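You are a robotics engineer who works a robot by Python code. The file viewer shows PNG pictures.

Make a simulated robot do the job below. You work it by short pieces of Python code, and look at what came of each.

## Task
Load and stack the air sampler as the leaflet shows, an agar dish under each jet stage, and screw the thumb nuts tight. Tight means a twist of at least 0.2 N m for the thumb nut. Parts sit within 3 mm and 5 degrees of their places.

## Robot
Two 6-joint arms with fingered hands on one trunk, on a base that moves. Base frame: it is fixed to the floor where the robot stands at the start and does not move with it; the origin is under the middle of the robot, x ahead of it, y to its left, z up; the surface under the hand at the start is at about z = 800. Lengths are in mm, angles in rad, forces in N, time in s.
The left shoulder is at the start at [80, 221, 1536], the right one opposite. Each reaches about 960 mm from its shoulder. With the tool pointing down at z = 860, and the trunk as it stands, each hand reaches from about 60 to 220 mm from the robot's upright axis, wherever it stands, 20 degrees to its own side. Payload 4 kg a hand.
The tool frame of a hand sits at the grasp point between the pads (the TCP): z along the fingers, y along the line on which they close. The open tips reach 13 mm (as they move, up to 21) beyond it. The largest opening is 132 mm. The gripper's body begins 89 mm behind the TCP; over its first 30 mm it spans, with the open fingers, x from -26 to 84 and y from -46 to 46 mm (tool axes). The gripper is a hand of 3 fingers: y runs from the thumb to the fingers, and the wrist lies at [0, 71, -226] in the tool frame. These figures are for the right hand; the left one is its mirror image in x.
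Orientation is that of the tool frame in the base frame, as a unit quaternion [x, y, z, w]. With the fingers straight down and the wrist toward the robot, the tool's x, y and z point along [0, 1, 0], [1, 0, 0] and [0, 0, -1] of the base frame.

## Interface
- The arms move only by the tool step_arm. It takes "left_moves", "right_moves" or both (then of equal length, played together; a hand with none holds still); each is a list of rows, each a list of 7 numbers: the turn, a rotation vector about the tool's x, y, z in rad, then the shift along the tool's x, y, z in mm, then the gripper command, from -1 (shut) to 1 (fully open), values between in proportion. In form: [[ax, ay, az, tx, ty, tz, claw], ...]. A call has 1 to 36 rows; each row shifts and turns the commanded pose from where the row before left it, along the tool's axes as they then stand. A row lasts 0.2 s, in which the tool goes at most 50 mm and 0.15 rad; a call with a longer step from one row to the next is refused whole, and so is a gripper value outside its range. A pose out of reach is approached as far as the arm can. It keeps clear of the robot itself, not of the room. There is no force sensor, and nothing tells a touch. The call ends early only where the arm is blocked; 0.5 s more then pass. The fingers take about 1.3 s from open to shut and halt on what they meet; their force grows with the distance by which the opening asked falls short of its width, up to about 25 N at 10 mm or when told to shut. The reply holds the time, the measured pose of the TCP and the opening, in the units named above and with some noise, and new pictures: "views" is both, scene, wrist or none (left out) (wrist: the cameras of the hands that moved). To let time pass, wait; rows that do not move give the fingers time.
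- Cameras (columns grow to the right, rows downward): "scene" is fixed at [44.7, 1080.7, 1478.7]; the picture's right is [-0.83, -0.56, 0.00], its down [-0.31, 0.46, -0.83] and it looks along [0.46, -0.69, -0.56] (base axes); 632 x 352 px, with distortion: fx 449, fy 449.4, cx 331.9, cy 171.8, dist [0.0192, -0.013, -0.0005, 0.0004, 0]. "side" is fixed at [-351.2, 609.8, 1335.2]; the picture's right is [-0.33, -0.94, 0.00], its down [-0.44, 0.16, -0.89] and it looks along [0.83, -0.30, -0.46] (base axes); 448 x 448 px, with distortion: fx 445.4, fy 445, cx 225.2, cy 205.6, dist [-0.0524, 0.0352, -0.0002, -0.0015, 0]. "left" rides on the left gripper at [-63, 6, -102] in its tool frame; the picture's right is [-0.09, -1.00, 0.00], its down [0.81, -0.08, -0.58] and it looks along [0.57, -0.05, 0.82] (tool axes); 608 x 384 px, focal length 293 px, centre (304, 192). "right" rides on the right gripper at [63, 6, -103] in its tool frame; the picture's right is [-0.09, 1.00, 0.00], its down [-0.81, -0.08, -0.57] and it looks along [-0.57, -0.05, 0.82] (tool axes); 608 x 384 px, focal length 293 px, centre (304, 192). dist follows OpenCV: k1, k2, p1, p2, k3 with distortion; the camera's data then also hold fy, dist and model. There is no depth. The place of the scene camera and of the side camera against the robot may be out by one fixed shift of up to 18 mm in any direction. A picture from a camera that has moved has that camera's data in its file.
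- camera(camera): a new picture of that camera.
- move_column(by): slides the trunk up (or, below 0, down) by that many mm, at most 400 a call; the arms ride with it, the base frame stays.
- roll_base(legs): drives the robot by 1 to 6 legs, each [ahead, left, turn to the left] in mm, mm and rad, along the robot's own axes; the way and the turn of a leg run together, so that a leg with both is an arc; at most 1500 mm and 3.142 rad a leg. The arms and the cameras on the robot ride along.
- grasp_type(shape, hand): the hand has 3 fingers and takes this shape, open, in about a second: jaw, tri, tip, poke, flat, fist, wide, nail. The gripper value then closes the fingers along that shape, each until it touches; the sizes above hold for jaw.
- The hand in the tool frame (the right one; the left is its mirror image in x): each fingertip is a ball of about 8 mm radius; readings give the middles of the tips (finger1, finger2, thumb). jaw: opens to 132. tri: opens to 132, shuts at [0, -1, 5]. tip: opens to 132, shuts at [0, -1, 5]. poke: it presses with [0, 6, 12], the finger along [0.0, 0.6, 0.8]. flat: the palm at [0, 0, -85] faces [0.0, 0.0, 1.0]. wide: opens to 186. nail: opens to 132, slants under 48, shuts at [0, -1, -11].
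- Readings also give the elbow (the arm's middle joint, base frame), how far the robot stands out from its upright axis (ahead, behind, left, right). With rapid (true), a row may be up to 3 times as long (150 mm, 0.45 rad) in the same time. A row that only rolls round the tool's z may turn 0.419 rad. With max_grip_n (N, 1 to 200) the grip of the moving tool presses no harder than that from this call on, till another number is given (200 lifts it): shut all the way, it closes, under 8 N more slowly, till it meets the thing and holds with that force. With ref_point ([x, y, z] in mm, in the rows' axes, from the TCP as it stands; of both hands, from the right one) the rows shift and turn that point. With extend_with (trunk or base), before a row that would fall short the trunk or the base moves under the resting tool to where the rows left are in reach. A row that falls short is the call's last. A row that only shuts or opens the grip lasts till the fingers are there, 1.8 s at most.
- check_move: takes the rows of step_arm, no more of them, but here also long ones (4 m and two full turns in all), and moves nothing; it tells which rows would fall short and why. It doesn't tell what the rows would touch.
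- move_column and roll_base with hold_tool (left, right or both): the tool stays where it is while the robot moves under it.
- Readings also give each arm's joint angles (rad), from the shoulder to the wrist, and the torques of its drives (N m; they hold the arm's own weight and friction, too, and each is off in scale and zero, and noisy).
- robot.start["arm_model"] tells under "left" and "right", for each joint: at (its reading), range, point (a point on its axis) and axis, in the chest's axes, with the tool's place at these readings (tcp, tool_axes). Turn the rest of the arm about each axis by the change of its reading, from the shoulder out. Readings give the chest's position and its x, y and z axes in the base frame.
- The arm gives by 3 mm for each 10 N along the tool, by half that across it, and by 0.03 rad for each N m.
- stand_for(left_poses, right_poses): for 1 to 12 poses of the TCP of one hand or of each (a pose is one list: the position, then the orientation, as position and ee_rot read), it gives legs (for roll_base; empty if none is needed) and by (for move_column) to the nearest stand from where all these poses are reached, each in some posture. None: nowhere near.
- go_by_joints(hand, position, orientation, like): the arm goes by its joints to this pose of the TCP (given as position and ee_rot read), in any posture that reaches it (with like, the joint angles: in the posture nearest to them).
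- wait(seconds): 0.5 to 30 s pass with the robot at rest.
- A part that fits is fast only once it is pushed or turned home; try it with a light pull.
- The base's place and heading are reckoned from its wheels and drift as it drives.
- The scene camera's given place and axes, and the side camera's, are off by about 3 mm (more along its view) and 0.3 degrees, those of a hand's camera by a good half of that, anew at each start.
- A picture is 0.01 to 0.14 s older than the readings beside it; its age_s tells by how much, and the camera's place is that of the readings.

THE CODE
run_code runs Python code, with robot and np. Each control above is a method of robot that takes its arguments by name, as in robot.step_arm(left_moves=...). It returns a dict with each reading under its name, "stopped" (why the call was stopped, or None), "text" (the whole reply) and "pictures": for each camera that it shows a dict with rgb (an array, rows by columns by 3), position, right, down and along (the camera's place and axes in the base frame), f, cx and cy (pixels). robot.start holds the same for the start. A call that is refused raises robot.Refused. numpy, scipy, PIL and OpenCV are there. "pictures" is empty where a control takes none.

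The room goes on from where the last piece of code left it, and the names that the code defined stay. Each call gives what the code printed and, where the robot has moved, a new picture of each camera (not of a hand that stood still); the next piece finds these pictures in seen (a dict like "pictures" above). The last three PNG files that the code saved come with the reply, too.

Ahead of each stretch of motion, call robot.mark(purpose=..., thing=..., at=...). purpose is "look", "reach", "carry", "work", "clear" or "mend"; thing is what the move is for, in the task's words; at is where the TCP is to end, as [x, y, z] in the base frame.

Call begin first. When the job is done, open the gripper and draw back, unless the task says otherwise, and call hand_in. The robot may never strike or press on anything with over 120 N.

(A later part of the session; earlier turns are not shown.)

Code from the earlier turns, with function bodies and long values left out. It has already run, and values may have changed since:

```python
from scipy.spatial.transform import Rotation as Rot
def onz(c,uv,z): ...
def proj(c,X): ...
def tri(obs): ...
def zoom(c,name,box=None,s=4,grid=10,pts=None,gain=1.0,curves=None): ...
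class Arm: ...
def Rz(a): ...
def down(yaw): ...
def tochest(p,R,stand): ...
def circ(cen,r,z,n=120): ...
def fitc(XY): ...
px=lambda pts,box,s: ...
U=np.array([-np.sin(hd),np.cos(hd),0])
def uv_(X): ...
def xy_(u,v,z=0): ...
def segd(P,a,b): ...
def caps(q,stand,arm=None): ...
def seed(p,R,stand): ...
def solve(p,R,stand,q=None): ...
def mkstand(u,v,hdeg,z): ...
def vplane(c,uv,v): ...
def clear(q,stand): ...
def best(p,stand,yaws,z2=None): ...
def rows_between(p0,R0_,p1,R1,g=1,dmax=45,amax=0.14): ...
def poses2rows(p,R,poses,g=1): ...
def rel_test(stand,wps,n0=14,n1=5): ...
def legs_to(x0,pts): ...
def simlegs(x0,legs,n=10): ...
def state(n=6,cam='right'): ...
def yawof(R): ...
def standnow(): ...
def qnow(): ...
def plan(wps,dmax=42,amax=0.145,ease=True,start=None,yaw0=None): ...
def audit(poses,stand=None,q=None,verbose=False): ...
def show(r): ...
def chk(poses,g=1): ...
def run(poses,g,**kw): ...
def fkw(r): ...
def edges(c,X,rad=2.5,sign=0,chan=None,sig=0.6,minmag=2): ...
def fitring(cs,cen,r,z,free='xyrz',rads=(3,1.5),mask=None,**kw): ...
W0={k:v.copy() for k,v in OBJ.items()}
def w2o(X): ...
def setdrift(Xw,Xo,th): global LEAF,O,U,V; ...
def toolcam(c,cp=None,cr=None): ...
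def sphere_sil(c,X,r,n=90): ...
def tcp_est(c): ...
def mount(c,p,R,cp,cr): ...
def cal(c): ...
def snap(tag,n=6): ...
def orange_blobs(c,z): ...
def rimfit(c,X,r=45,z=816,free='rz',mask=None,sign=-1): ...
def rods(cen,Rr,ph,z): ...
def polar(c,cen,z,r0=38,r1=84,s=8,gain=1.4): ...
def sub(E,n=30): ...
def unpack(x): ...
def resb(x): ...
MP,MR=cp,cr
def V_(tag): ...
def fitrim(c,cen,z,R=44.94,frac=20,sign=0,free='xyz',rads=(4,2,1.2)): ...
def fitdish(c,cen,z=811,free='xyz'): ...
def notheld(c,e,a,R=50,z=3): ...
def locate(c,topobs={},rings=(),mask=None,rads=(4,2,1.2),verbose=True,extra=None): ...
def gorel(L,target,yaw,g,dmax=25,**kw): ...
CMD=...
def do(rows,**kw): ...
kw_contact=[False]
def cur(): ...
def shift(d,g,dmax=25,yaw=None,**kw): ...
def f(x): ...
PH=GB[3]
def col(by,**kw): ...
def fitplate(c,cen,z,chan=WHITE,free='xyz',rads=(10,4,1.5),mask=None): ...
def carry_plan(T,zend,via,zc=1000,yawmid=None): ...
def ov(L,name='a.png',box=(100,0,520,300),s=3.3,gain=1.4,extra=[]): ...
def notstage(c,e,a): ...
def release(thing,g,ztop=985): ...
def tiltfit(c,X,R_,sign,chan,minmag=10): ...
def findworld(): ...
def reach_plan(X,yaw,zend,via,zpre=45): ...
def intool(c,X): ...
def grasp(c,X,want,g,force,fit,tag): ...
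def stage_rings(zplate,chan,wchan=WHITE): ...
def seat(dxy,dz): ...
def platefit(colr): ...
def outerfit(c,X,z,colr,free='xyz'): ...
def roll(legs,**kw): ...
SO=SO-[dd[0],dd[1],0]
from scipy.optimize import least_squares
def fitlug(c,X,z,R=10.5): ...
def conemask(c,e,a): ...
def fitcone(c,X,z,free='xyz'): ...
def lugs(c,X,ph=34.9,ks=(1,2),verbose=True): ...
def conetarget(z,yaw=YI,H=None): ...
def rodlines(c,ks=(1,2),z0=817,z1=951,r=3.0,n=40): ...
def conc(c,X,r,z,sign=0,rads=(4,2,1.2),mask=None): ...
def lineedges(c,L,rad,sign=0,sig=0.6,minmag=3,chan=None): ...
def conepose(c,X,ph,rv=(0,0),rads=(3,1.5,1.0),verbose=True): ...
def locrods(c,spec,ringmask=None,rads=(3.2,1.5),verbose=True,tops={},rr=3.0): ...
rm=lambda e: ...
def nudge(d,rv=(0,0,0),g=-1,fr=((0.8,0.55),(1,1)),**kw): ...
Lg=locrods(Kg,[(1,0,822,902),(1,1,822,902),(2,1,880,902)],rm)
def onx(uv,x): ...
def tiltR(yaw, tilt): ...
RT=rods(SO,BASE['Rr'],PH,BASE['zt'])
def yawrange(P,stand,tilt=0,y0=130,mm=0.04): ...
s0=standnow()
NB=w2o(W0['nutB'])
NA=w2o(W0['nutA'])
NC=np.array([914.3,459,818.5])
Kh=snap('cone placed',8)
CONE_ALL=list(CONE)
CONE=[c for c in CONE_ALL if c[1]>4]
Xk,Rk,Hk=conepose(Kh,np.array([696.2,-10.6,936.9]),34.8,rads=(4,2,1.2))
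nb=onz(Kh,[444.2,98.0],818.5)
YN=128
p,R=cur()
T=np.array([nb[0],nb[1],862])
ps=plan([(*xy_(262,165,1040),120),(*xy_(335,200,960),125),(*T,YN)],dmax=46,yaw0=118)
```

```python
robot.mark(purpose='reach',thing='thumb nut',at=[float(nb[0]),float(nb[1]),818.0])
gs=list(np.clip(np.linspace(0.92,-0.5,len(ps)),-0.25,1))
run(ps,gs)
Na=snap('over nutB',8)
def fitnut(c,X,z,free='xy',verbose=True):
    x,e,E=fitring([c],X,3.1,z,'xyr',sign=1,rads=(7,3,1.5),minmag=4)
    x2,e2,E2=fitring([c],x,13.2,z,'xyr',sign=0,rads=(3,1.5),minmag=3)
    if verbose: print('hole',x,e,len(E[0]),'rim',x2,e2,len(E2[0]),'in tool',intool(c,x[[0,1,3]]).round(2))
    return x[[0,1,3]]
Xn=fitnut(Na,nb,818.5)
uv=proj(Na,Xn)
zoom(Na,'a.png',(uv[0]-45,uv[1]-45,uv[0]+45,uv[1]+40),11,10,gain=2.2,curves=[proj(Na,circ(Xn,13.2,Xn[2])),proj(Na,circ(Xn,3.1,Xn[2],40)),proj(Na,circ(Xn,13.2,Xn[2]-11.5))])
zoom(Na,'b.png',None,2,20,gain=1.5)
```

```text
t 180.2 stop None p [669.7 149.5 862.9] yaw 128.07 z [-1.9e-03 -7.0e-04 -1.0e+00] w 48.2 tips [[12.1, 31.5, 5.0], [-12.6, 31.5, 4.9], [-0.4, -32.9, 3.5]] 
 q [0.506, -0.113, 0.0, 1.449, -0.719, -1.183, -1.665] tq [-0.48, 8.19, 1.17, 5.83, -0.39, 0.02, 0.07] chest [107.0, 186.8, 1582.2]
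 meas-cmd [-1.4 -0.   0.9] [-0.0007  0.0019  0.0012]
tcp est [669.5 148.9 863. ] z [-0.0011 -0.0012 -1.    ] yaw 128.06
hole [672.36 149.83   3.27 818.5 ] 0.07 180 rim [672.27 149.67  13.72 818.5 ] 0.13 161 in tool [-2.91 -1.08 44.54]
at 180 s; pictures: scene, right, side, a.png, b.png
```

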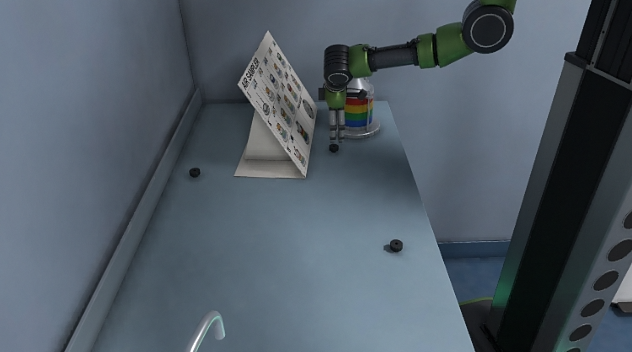

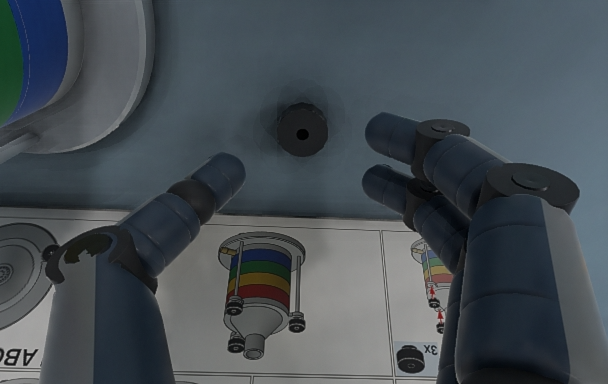

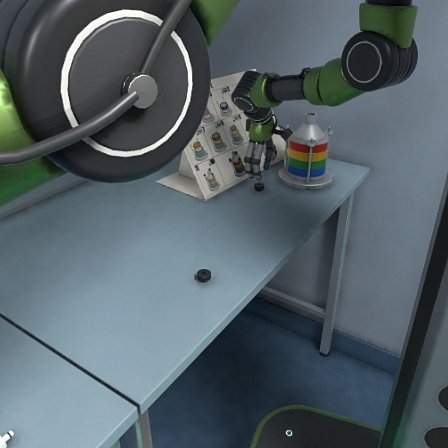

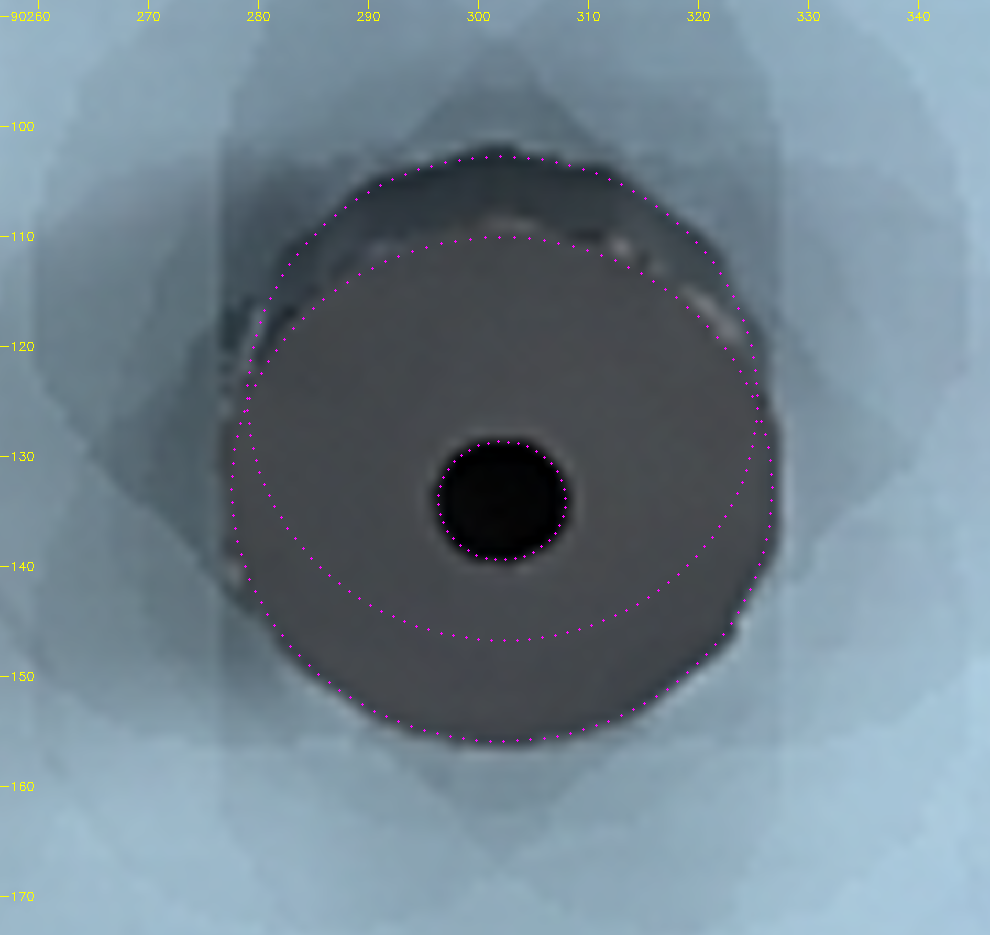

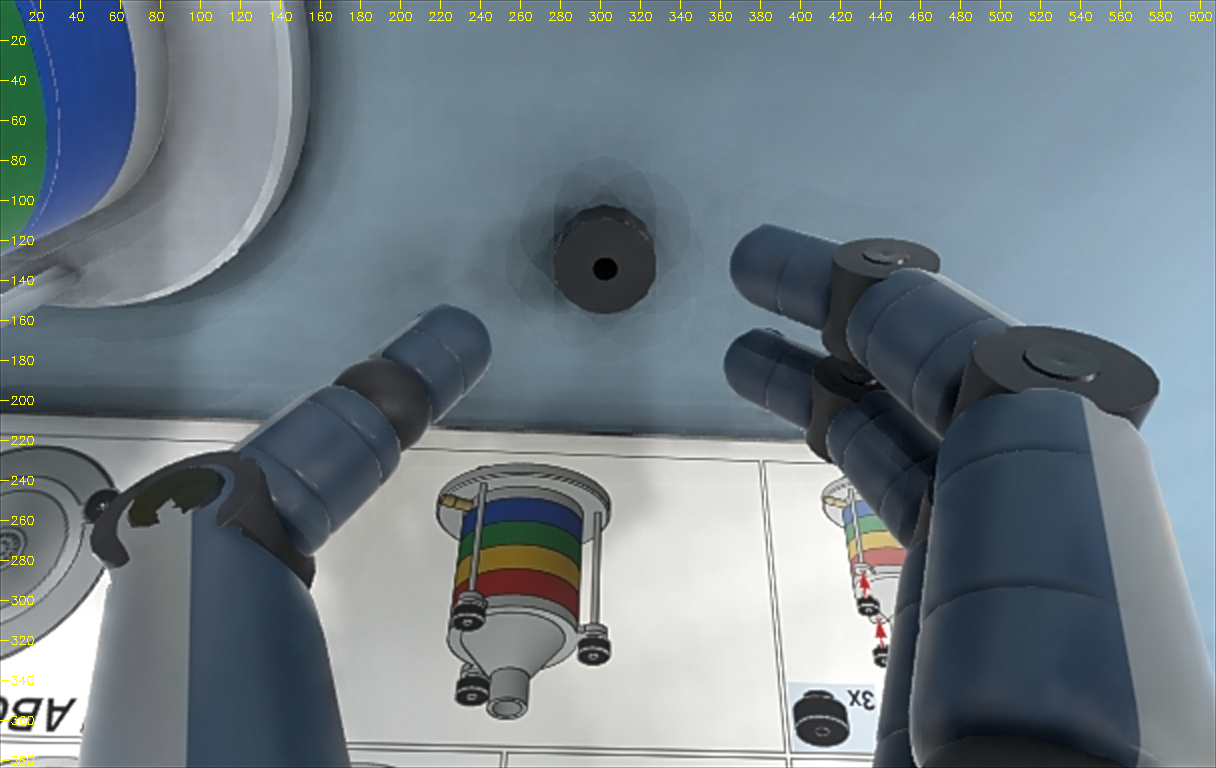

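```python
print(tri([(Kh,np.array([443.8,97.9])),(Na,proj(Na,Xn))]))
zoom(Na,'c.png',(210,225,315,365),7,10,gain=1.6)
WN=np.array([0,1.2,-0.8])
d=intool(Na,Xn)-WN
do([[0,0,0,float(d[0]*.8),float(d[1]*.8),float(d[2]*.58),-0.25],[0,0,0,float(d[0]*.2),float(d[1]*.2),float(d[2]*.42),-0.25]])
Nb=snap('nutB down',8)
Xn2=fitnut(Nb,Xn,818.5)
print(tri([(Nb,proj(Nb,Xn2)),(Na,proj(Na,Xn))]))
uv=proj(Nb,Xn2)
zoom(Nb,'a.png',(uv[0]-100,uv[1]-70,uv[0]+100,uv[1]+50),6,10,gain=2.2,curves=[proj(Nb,circ(Xn2,13.2,Xn2[2])),proj(Nb,circ(Xn2,3.1,Xn2[2],40)),proj(Nb,circ(Xn2,13.2,Xn2[2]-11.5))])
```

```text
(array([671.56701348, 149.23550944, 819.11348567]), [array([0.1, 0.6]), array([-0.1, -1.2])])
t 181.2 stop None p [674.  149.5 817.2] yaw 128.03 z [-1.9e-03 -7.0e-04 -1.0e+00] w 50.3 tips [[12.1, 31.5, 5.0], [-12.0, 33.1, 5.0], [0.0, -34.0, 4.4]] 
 q [0.51, -0.049, 0.0, 1.241, -0.764, -1.075, -1.559] tq [-0.6, 7.56, 0.8, 5.55, -0.4, 0.06, 0.01] chest [108.9, 185.3, 1581.0]
 meas-cmd [-0.4 -0.   0.3] [-0.0005  0.0014  0.0002]
tcp est [673.7 149.6 817.3] z [-0.0022 -0.0019 -1.    ] yaw 128.09
hole [671.31 149.88   3.31 818.5 ] 0.0 180 rim [670.99 149.64  13.71 818.5 ] 0.12 148 in tool [ 1.71  1.72 -1.23]
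(array([673.90436242, 151.22557882, 813.7436854 ]), [array([-0.9,  0.1]), array([ 0.6, -0.1])])
at 181 s; pictures: scene, right, side, c.png, a.png
```

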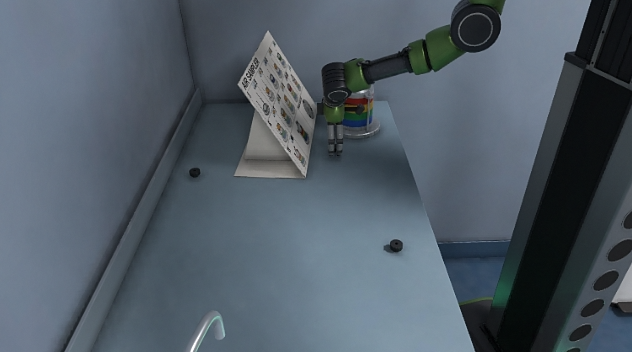

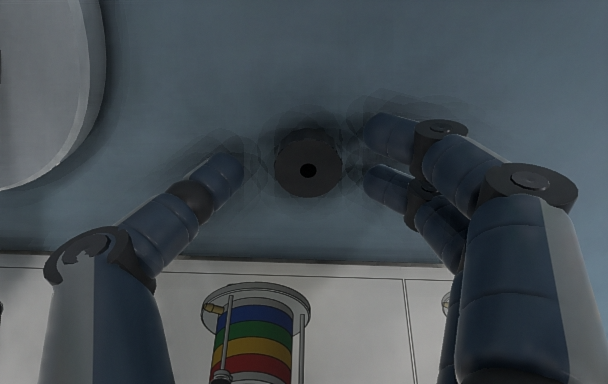

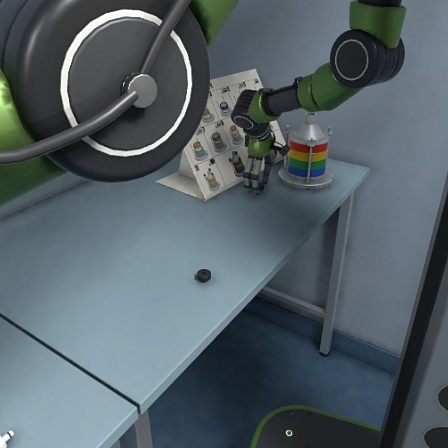

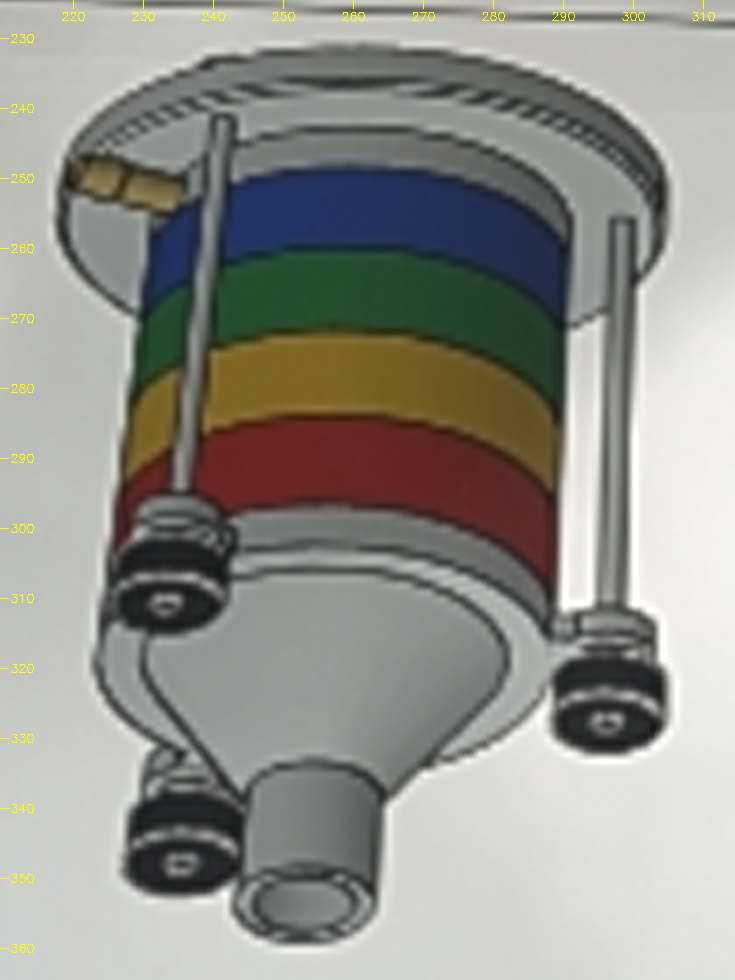

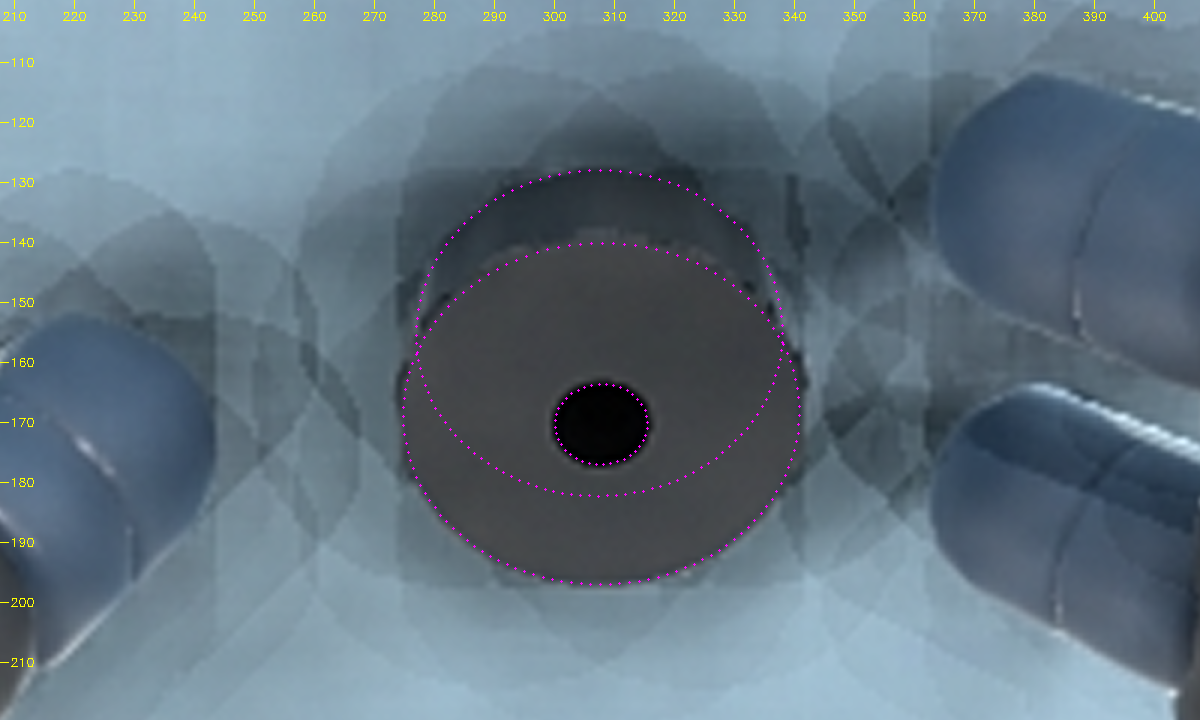

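```python
do([[0,0,0,0,0,0,-1]],max_grip_n=12)
Nc=snap('nutB gripped',8)
Xn3=fitnut(Nc,Xn2,818.5)
uv=proj(Nc,Xn3)
zoom(Nc,'a.png',(uv[0]-100,uv[1]-70,uv[0]+100,uv[1]+50),6,10,gain=2.2,curves=[proj(Nc,circ(Xn3,13.2,Xn3[2])),proj(Nc,circ(Xn3,3.1,Xn3[2],40)),proj(Nc,circ(Xn3,13.2,Xn3[2]-11.5))])
zoom(Nc,'b.png',None,2,20,gain=1.8)
```

```text
t 183.2 stop None p [673.7 149.5 817.2] yaw 128.07 z [-1.9e-03 -7.0e-04 -1.0e+00] w 19.3 tips [[12.3, 16.4, 5.0], [-12.1, 17.1, 5.2], [0.2, -17.5, 2.9]] 
 q [0.51, -0.051, 0.0, 1.241, -0.766, -1.075, -1.559] tq [0.03, 7.64, 0.69, 6.02, -0.3, -0.09, 0.04] chest [108.5, 185.1, 1581.0]
 meas-cmd [-0.6 -0.   0.2] [-0.0004  0.0011  0.0008]
tcp est [673.4 149.6 817.3] z [-0.0018 -0.0019 -1.    ] yaw 128.13
hole [672.34 150.08   3.33 818.5 ] 0.05 180 rim [672.12 149.74  13.83 818.5 ] 0.12 116 in tool [ 0.53  1.04 -1.22]
at 183 s; pictures: scene, right, side, a.png, b.png
```

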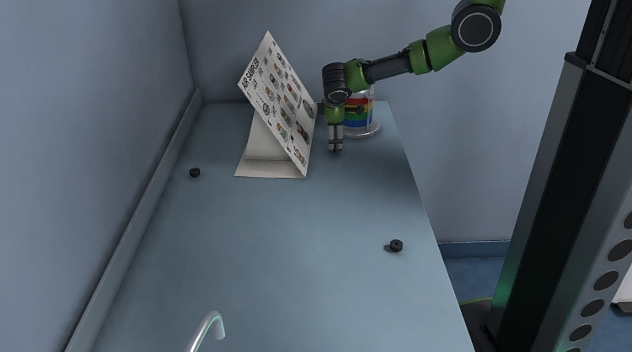

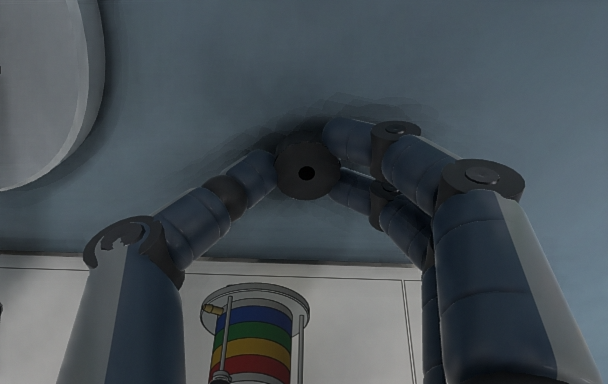

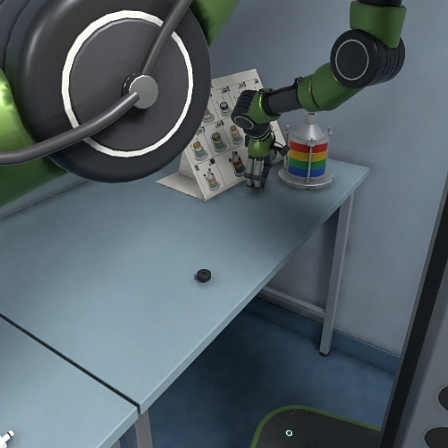

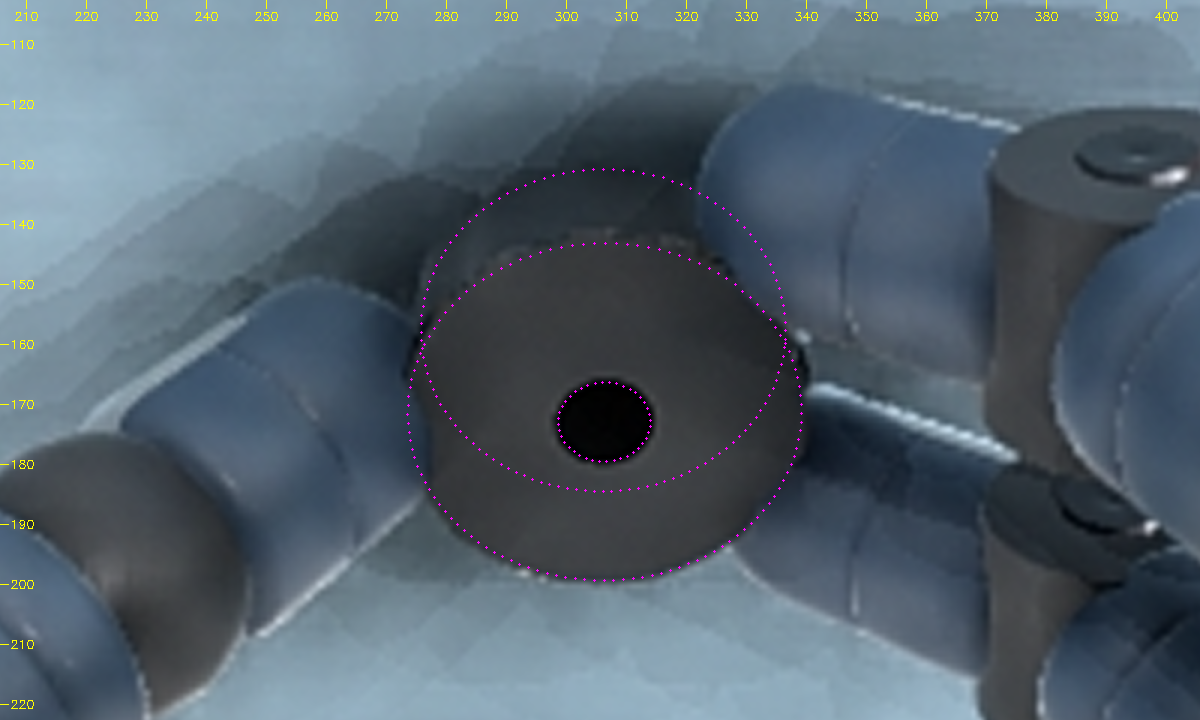

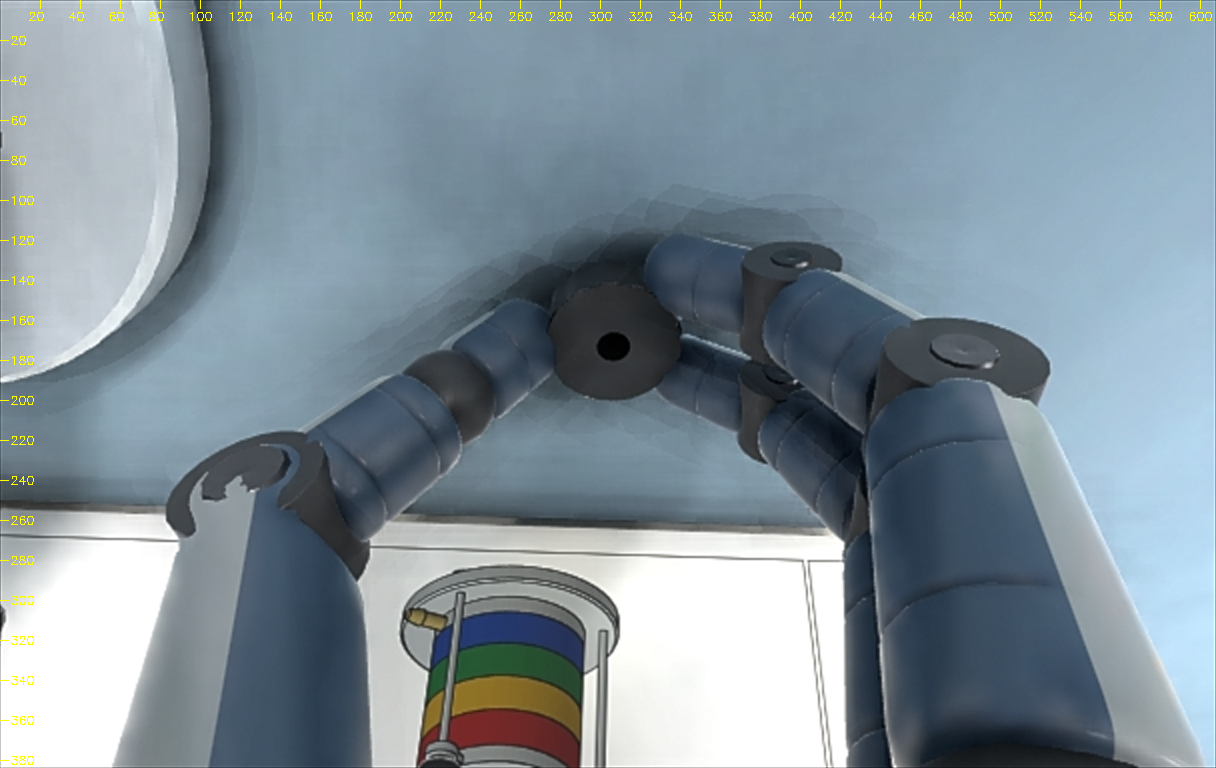

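```python
for v,d_,m_,t_ in ((Nb,(442,127.5),(530,179),(89,244)),(Nc,(395,130),(482,175),(124,236))):
    print(v['tips'],onx(d_,21.5).round(1),onx(m_,22.5).round(1),onx(t_,11).round(1),'outer',onx((524,185) if v is Nc else (579,192),22.5).round(1))
def handpts(w):
    """surface points of the three fingers for tip half-spacing w (17 gripped)"""
    a=(w-17)/15.;out=[]
    ring=np.array([[np.cos(t),np.sin(t)] for t in np.linspace(0,2*np.pi,16,endpoint=False)])
    sph=np.array([[np.cos(t)*np.cos(f),np.sin(t)*np.cos(f),np.sin(f)] for t in np.linspace(0,2*np.pi,12,endpoint=False) for f in (-1,-.5,0,.5,1,1.5)])
    F=[np.array([w,5.]),np.array([33+13*a,-13.5-2*a]),np.array([41.5+9*a,-46-2*a]),np.array([30,-89.])]
    T=[np.array([-w-1,3.5]),np.array([-33-13*a,-14.5-2*a]),np.array([-42-9*a,-46-2*a]),np.array([-30,-89.])]
    for J,xs in ((F,(12,-12)),(T,(0,))):
        for x in xs:
            for (p,q,r0,r1) in ((J[0],J[1],8,8.5),(J[1],J[2],9,9.5),(J[2],J[3],10.5,10.5)):
                for s in np.linspace(0,1,6): c=p+(q-p)*s;out.append(np.array([x,*c])+sph*(r0+(r1-r0)*s))
            for c,r,h in ((J[1],8.5,9.5),(J[2],10,10.5)):
                for dx in (-h,0,h): out.append(np.c_[np.full(16,x+dx),c+ring*r])
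    return np.concatenate(out)
PROF=np.array([[54.9,925],[54.9,937],[43.8,937],[16,975],[16,996],[0,996]])
def conedist(P):
    r=np.hypot(P[:,0]-SO[0]-0.5,P[:,1]-SO[1]);Q=np.c_[r,P[:,2]];d=np.full(len(P),1e9)
    for a,b in zip(PROF[:-1],PROF[1:]):
        t=np.clip((Q-a)@(b-a)/((b-a)@(b-a)),0,1);d=np.minimum(d,np.linalg.norm(Q-a-t[:,None]*(b-a),axis=1))
    ins=(P[:,2]<996)&(P[:,2]>925)&(r<np.interp(P[:,2],[925,937,937.01,975,996],[54.9,54.9,43.8,16,16]))
    return np.where(ins,-d,d).min()
for w in (17,21,25):
  HP=handpts(w)
  for z in (955,958,962,968):
    print(w,z,[int(round(conedist(HP@down(215+a).T+[RT[0][0],RT[0][1],z]))) for a in range(0,181,10)])
# spout junction height check
zoom(Lg,'a.png',(200,120,420,340),5,20,gain=1.3,curves=[proj(Lg,circ([696.2,-10.6],16,975))])
```

```text
[[ 12.1  31.5   5. ]
 [-12.   33.1   5. ]
 [  0.  -34.    4.4]] [ 21.5  45.9 -14.6] [ 22.5  52.6 -47.3] [ 11.  -57.  -45.8] outer [ 22.5  58.7 -53.1]
[[ 12.3  16.4   5. ]
 [-12.1  17.1   5.2]
 [  0.2 -17.5   2.9]] [ 21.5  31.5 -13.4] [ 22.5  43.6 -44.2] [ 11.  -48.4 -43.5] outer [ 22.5  50.  -49.3]
17 955 [2, 1, 0, -1, 1, 4, 5, 5, 5, 6, 7, 9, 8, 7, 7, 6, 3, 1, 1]
17 958 [4, 3, 1, 1, 3, 5, 7, 8, 8, 9, 10, 12, 11, 10, 10, 8, 4, 3, 3]
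17 962 [6, 4, 3, 3, 5, 8, 9, 11, 12, 12, 14, 15, 15, 14, 14, 10, 6, 5, 4]
17 968 [9, 5, 5, 6, 8, 11, 13, 15, 17, 18, 19, 20, 20, 20, 18, 14, 11, 7, 6]
21 955 [1, 0, -2, -3, 0, 2, 4, 5, 5, 6, 8, 9, 8, 7, 7, 5, 2, 0, 0]
21 958 [2, 1, -1, -1, 1, 4, 6, 8, 8, 9, 11, 12, 11, 10, 10, 7, 3, 1, 1]
21 962 [5, 1, 1, 1, 4, 6, 8, 11, 12, 13, 14, 16, 14, 14, 13, 9, 6, 4, 2]
21 968 [6, 3, 2, 3, 7, 10, 12, 14, 17, 19, 20, 21, 20, 19, 16, 12, 8, 5, 3]
25 955 [-1, -3, -5, -5, -2, 0, 3, 5, 5, 7, 10, 9, 8, 7, 7, 4, 0, -2, -1]
25 958 [0, -2, -3, -3, 0, 2, 5, 8, 8, 10, 12, 12, 10, 10, 9, 5, 1, 0, -1]
25 962 [2, -1, -1, -1, 3, 5, 7, 11, 12, 13, 15, 16, 14, 14, 11, 8, 4, 1, 0]
25 968 [3, 0, 0, 1, 6, 8, 11, 14, 18, 19, 21, 21, 20, 18, 14, 11, 5, 2, 1]
at 183 s; pictures: a.png
```

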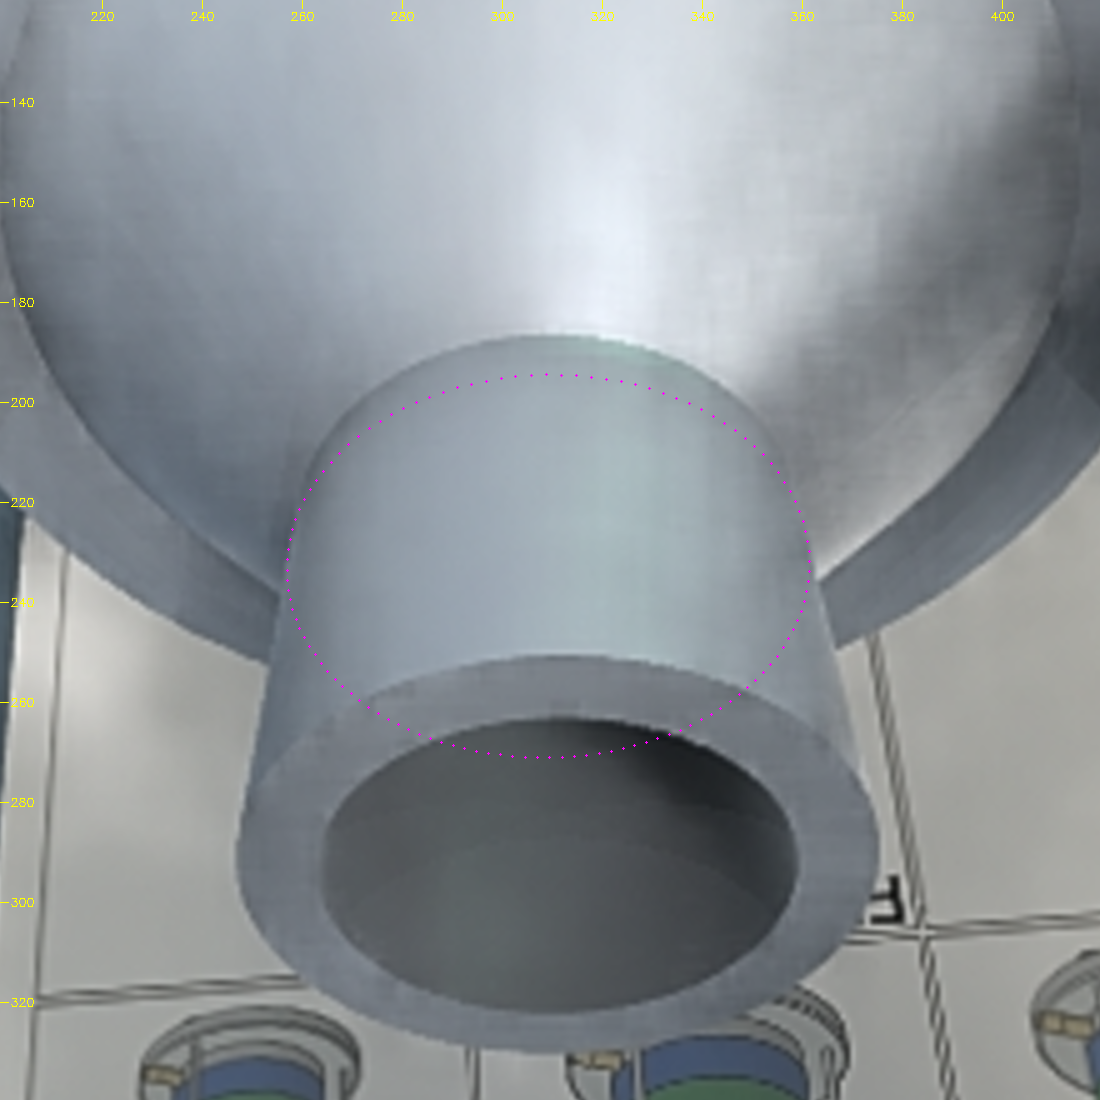

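```python
PROF[3,1]=973.5
HN=np.array([0.3,1.0,-0.8])
def over(k,yaw,z,H=None):
    H=HN if H is None else H
    return np.array([RT[k][0],RT[k][1],z])-down(yaw)@np.array([H[0],H[1],0])
p,R=cur();T=over(0,156,978)
ps=plan([(p[0],p[1],p[2]+25,128),(*xy_(318,208,930),134),(*xy_(262,206,995),145),(*xy_(205,203,997),154),(*T,156)],dmax=42,yaw0=128)
audit(ps,verbose=True);chk(ps,-1)
HP=handpts(17);print([int(conedist(HP@R_.T+p_)) for p_,R_ in ps])
robot.mark(purpose='carry',thing='thumb nut',at=[float(T[0]),float(T[1]),966.0])
run(ps,-1)
Nd=snap('nutB over rod',10)
Xn=fitnut(Nd,Nd['tp']+Nd['tR']@HN,Nd['tp'][2]+0.8)
zoom(Nd,'a.png',None,2,20,gain=1.5,curves=[proj(Nd,l) for l in rodlines(Nd,(0,1,2))])
```

```text
[331. 210. 838.] 128 [ 0.5  -0.08  1.33 -0.74 -1.13 -1.6 ] 0.0 52 257
[328. 209. 879.] 129 [ 0.51 -0.12  1.51 -0.71 -1.21 -1.72] 0.0 71 255
[321. 208. 919.] 133 [ 0.54 -0.15  1.66 -0.66 -1.24 -1.88] 0.0 86 248
[306. 207. 957.] 137 [ 0.59 -0.17  1.78 -0.61 -1.26 -2.05] 0.0 99 234
[279. 207. 988.] 142 [ 0.68 -0.15  1.86 -0.53 -1.24 -2.26] 0.0 107 208
[239. 205. 996.] 149 [ 0.81 -0.12  1.85 -0.4  -1.15 -2.51] 0.0 102 172
[199. 203. 994.] 155 [ 0.92 -0.07  1.8  -0.27 -1.08 -2.73] 0.0 93 135
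[186. 203. 978.] 156 [ 0.95 -0.05  1.73 -0.24 -1.02 -2.77] 0.0 82 123
n 8 margin 0.23 leaflet 53 wall 124 ikerr 0.000 q_end [ 0.95 -0.05  1.73 -0.24 -1.02 -2.77]
every row is in reach
[69, 56, 57, 58, 62, 52, 28, 19]
t 185.4 stop None p [752.6  27.7 977.3] yaw 156.08 z [ 0.0022 -0.0034 -1.    ] w 19.0 tips [[12.3, 16.4, 5.0], [-12.1, 17.1, 5.2], [0.2, -17.5, 2.9]] 
 q [0.963, -0.049, 0.0, 1.724, -0.232, -1.009, -2.78] tq [-0.33, 9.72, 0.63, 7.64, -0.14, 0.6, 0.12] chest [108.4, 184.9, 1581.0]
 meas-cmd [-0.5 -0.7 -0.7] [-0.0034 -0.0022  0.0013]
tcp est [751.9  27.6 977.6] z [ 0.0015 -0.0032 -1.    ] yaw 155.99
hole [750.95  28.     3.33 978.41] 0.05 180 rim [750.94  27.57  13.78 978.41] 0.13 117 in tool [-0.01  1.03 -0.81]
at 185 s; pictures: scene, right, side, a.png
```

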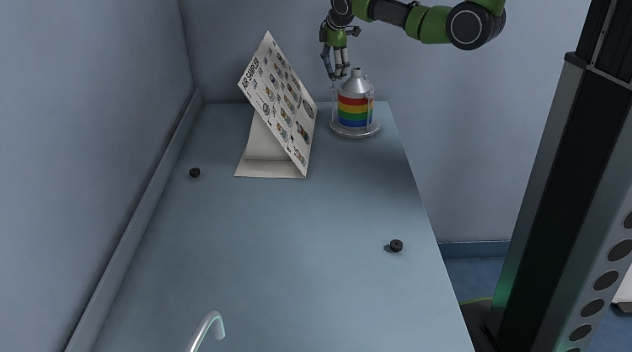

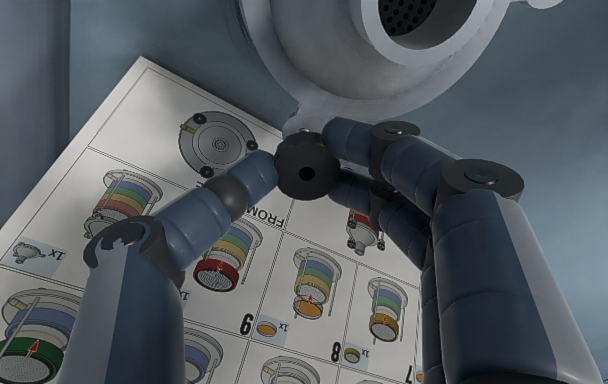

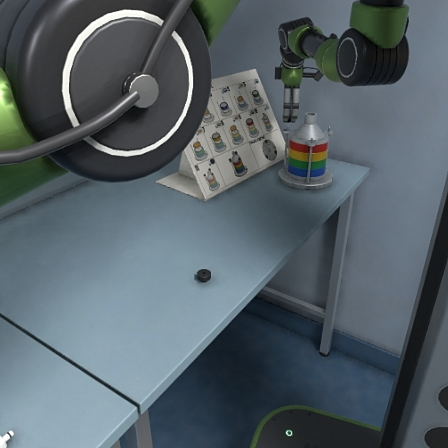

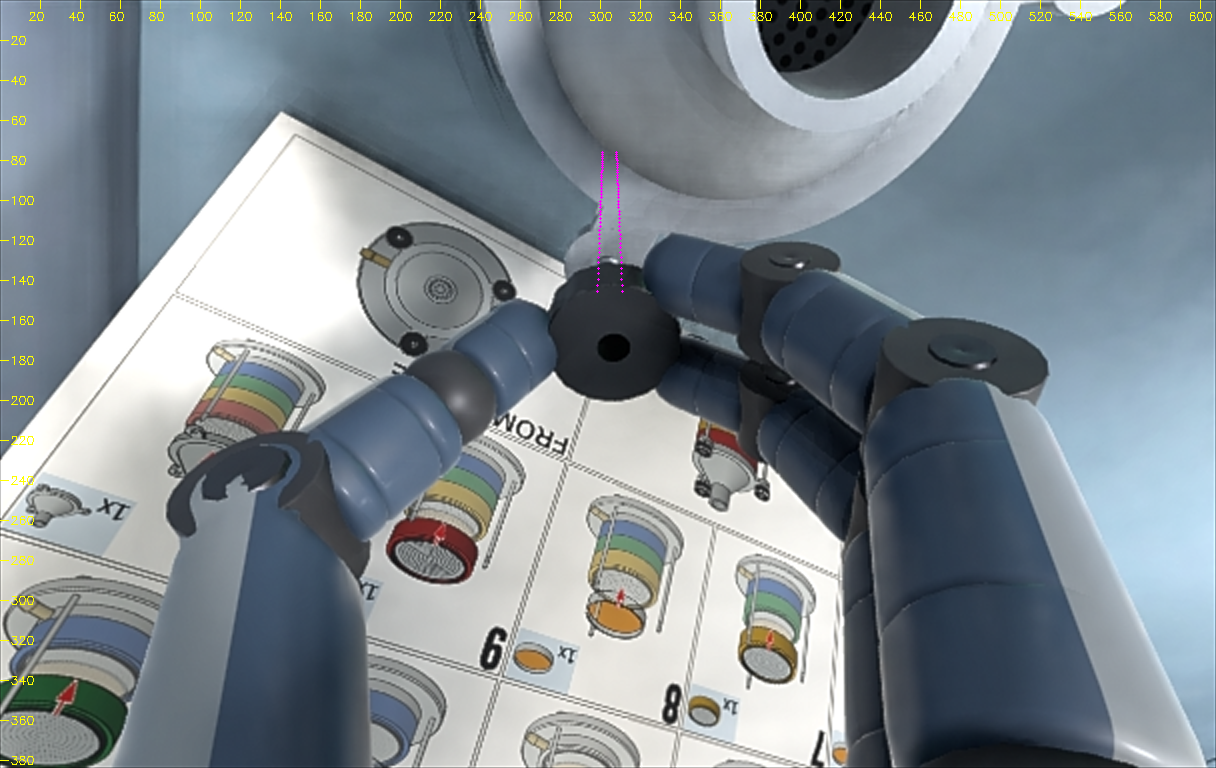

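```python
XK=np.array([696.2,-10.6,936.9]);PK=34.8
def loccone(c,rads=(5,2.5,1.2),verbose=True,mask=None,model=None):
    p0,R0_=c['tp'],c['tR'];x=np.zeros(6);model=model or CONE
    mk=lambda x:mount(c,p0+x[:3],Rot.from_rotvec(x[3:]*1e-3).as_matrix()@R0_,MP,MR)
    Rk=Rz(np.radians(PK))
    img=np.asarray(c['rgb'],float)
    for rad in rads:
        cc=mk(x);E=[]
        for cen,r,sg in model:
            C=XK+Rk@np.array(cen,float);P=circ(C,r,C[2],int(min(240,max(48,r*6))))
            if ((P-cc['position'])@cc['along']).min()<10: continue
            e,ok=edges(cc,P,rad,sign=sg,minmag=4)
            if mask: ok&=mask(e)
            E.append((C,r,e[ok]))
        def f(x):
            cc=mk(x);out=[]
            for C,r,e in E:
                if len(e): out.append((np.hypot(*(onz(cc,e,C[2])[:,:2]-C[:2]).T)-r)*110/max(60,cc['position'][2]-C[2]))
            f.out=out;out=np.concatenate(out)
            return np.r_[x[:3]/[3,3,2],x[3:]/[1.5,1.5,3],np.sign(out)*np.sqrt(np.log1p((out/0.12)**2))*0.6]
        s=least_squares(f,x);x=s.x;f(x)
    cc=mk(x);cc['E']=np.concatenate([e for _,_,e in E])
    if verbose: print('corr',x.round(2),'n',[len(o) for o in f.out],'med',[round(float(np.median(np.abs(o))),2) for o in f.out],'tcp',cc['tp'].round(2))
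    return cc
def handmask(e): # keep clear of fingers and nut
    u,v=e.T
    return ~(((u>318)&(v>112)&(u<540)&(v>112+(u-400).clip(0)*0.35))|((u>268)&(u<345)&(v>127))|((u<280)&(v>145+(250-u).clip(0)*0.45)))
def conecurves(c):
    Rk=Rz(np.radians(PK));return [proj(c,circ(XK+Rk@np.array(cen,float),r,XK[2]+cen[2],int(min(160,max(40,r*4))))) for cen,r,sg in CONE]
Ld=loccone(Nd,mask=handmask)
Xn=fitnut(Ld,Ld['tp']+Ld['tR']@HN,Ld['tp'][2]+0.8);print('nut-rod',(Xn-RT[0]).round(2),Ld['tR'][:,2])
zoom(Ld,'a.png',(230,0,560,210),3.8,20,gain=1.5,curves=conecurves(Ld))
zoom(Ld,'b.png',(265,95,345,175),13,10,gain=1.6,curves=conecurves(Ld)+[proj(Ld,circ(RT[0],3,937,40))])
```

```text
corr [-0.3   0.39 -0.21  1.27  0.87 -0.04] n [75, 67, 33, 37, 13, 11] med [0.03, 0.06, 0.03, 0.03, 0.02, 0.07] tcp [751.59  27.96 977.4 ]
hole [750.65  28.39   3.33 978.2 ] 0.05 180 rim [750.64  27.96  13.79 978.2 ] 0.13 116 in tool [-0.01  1.03 -0.81]
nut-rod [-1.38 -0.13 27.01] [ 6.29613849e-04 -1.96693101e-03 -9.99997867e-01]
at 185 s; pictures: a.png, b.png
```

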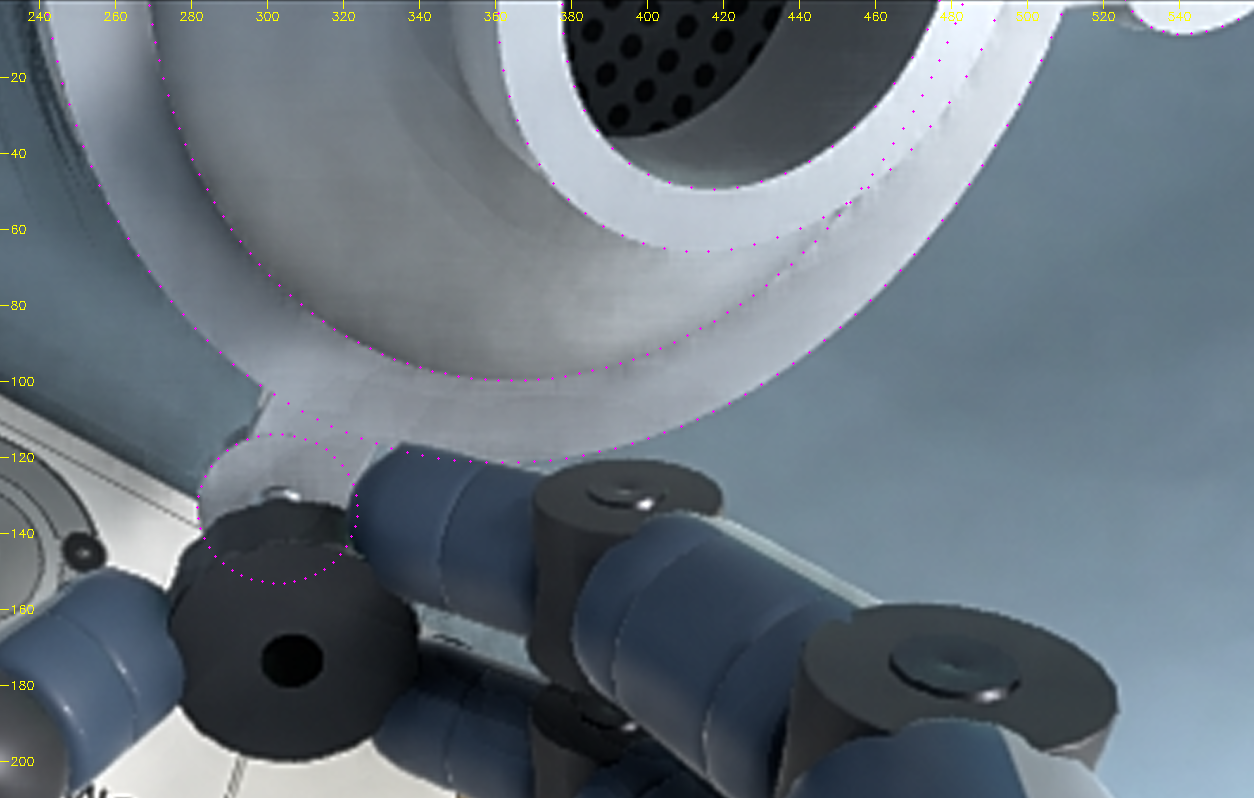

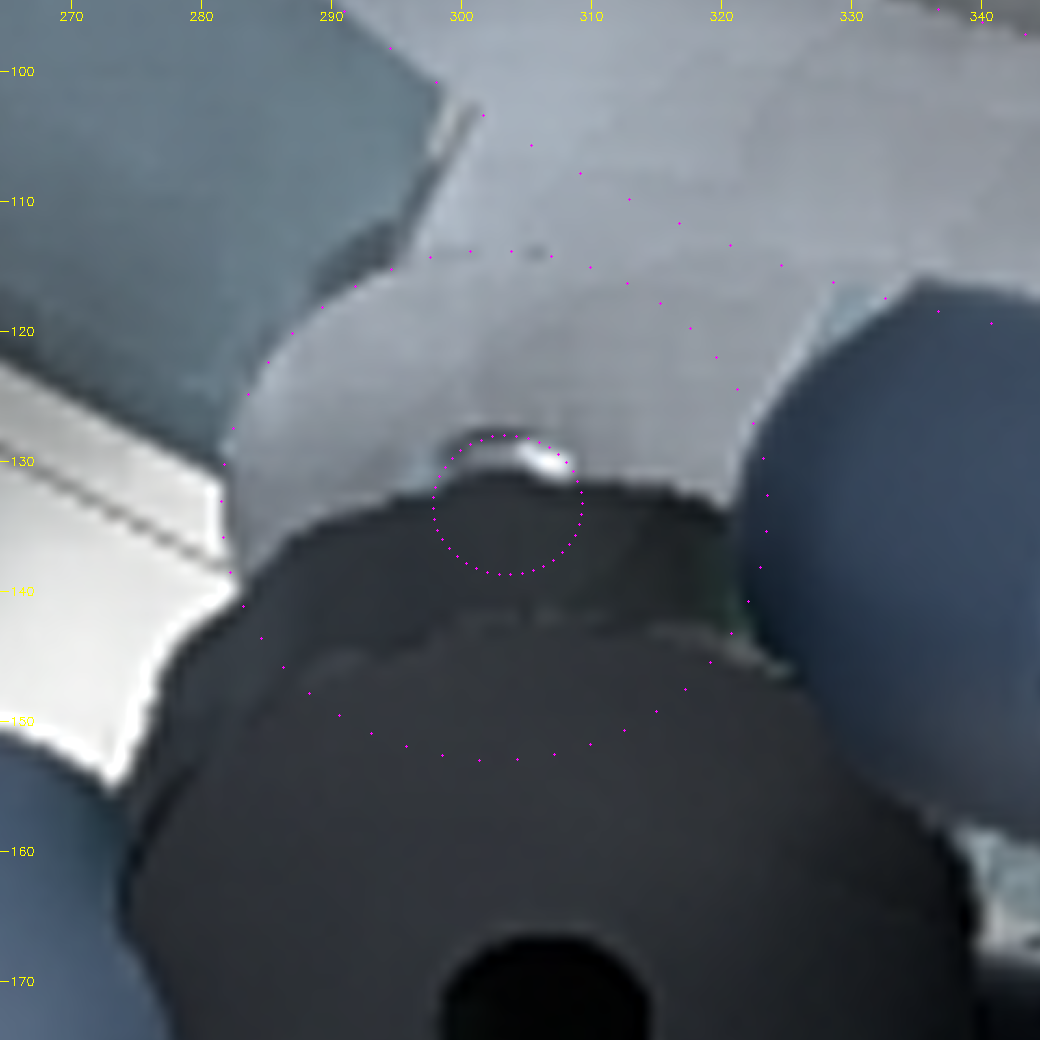

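```python
kw_contact[0]=True
def look(tag,k,n=6,z=None):
    c=snap(tag,n);L=loccone(c,mask=handmask)
    X=fitnut(L,L['tp']+L['tR']@HN,L['tp'][2]+0.8 if z is None else z);print('nut-rod',(X-RT[k]).round(2),'hole px',proj(L,X).round(1),'cmd',CMD['p'].round(1))
    return L,X
nudge([1.2,0.25,-8.7])
Le,Xn=look('nutB at tip',0)
```

```text
t 186.2 stop None p [754.8  27.6 969.3] yaw 155.92 z [ 0.0022 -0.0034 -1.    ] w 19.0 tips [[12.3, 16.4, 5.0], [-12.1, 17.1, 5.2], [0.2, -17.5, 2.9]] 
 q [0.96, -0.045, 0.0, 1.696, -0.237, -0.986, -2.77] tq [-0.64, 9.71, 0.93, 6.86, -0.16, 0.64, 0.06] chest [108.7, 184.8, 1581.0]
 meas-cmd [ 0.6 -0.9  0.2] [-0.0025 -0.0016 -0.0018]
tcp est [753.8  27.8 968.7] z [ 0.0016 -0.0035 -1.    ] yaw 155.90
corr [-0.73  0.57  0.77  0.42 -0.43  0.28] n [72, 66, 31, 37, 9, 8] med [0.03, 0.06, 0.03, 0.03, 0.02, 0.05] tcp [753.08  28.36 969.46]
hole [752.13  28.79   3.33 970.26] 0.05 180 rim [752.11  28.36  13.81 970.26] 0.13 118 in tool [-0.01  1.04 -0.8 ]
nut-rod [ 0.1   0.27 19.07] hole px [306.4 173.5] cmd [754.2  28.5 969.1]
at 186 s; pictures: scene, right, side
```

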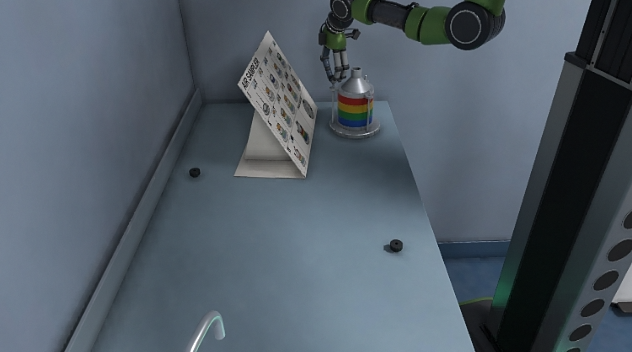

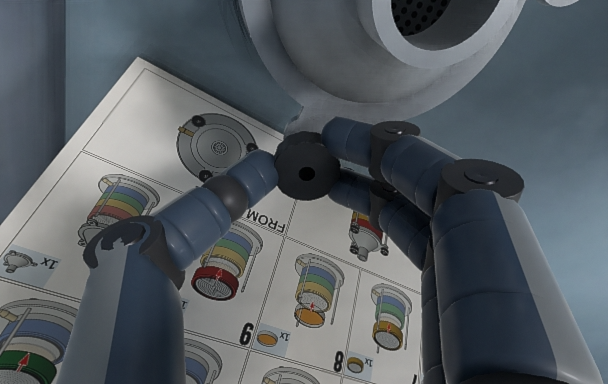

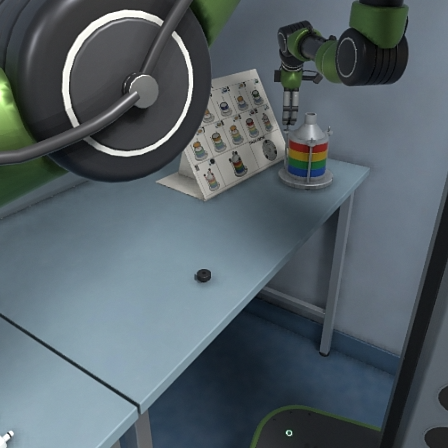

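```python
nudge([-0.1,-0.15,-5],fr=((1,0.5),(1,1)))
Lf,Xn=look('nutB on tip',0)
```

```text
t 187.0 stop None p [754.3  28.1 964.2] yaw 155.92 z [ 0.0022 -0.0034 -1.    ] w 19.0 tips [[12.3, 16.4, 5.0], [-12.1, 17.1, 5.2], [0.2, -17.5, 2.9]] 
 q [0.96, -0.044, 0.0, 1.679, -0.241, -0.97, -2.763] tq [0.24, 10.05, 0.94, 7.37, -0.19, 0.68, 0.16] chest [108.7, 184.8, 1581.0]
 meas-cmd [ 0.2 -0.2  0.1] [-0.0025 -0.0016 -0.0018]
tcp est [753.4  28.4 963.8] z [ 0.0016 -0.0033 -1.    ] yaw 155.87
corr [ 0.02  0.45  0.64  0.26 -0.63  0.34] n [64, 63, 29, 35, 7, 7] med [0.02, 0.06, 0.02, 0.03, 0.02, 0.07] tcp [753.46  28.84 964.45]
hole [752.52  29.28   3.34 965.25] 0.05 180 rim [752.51  28.85  13.79 965.25] 0.13 117 in tool [-0.02  1.04 -0.81]
nut-rod [ 0.49  0.76 14.06] hole px [306.4 173.6] cmd [754.1  28.3 964.1]
at 187 s; pictures: scene, right, side
```

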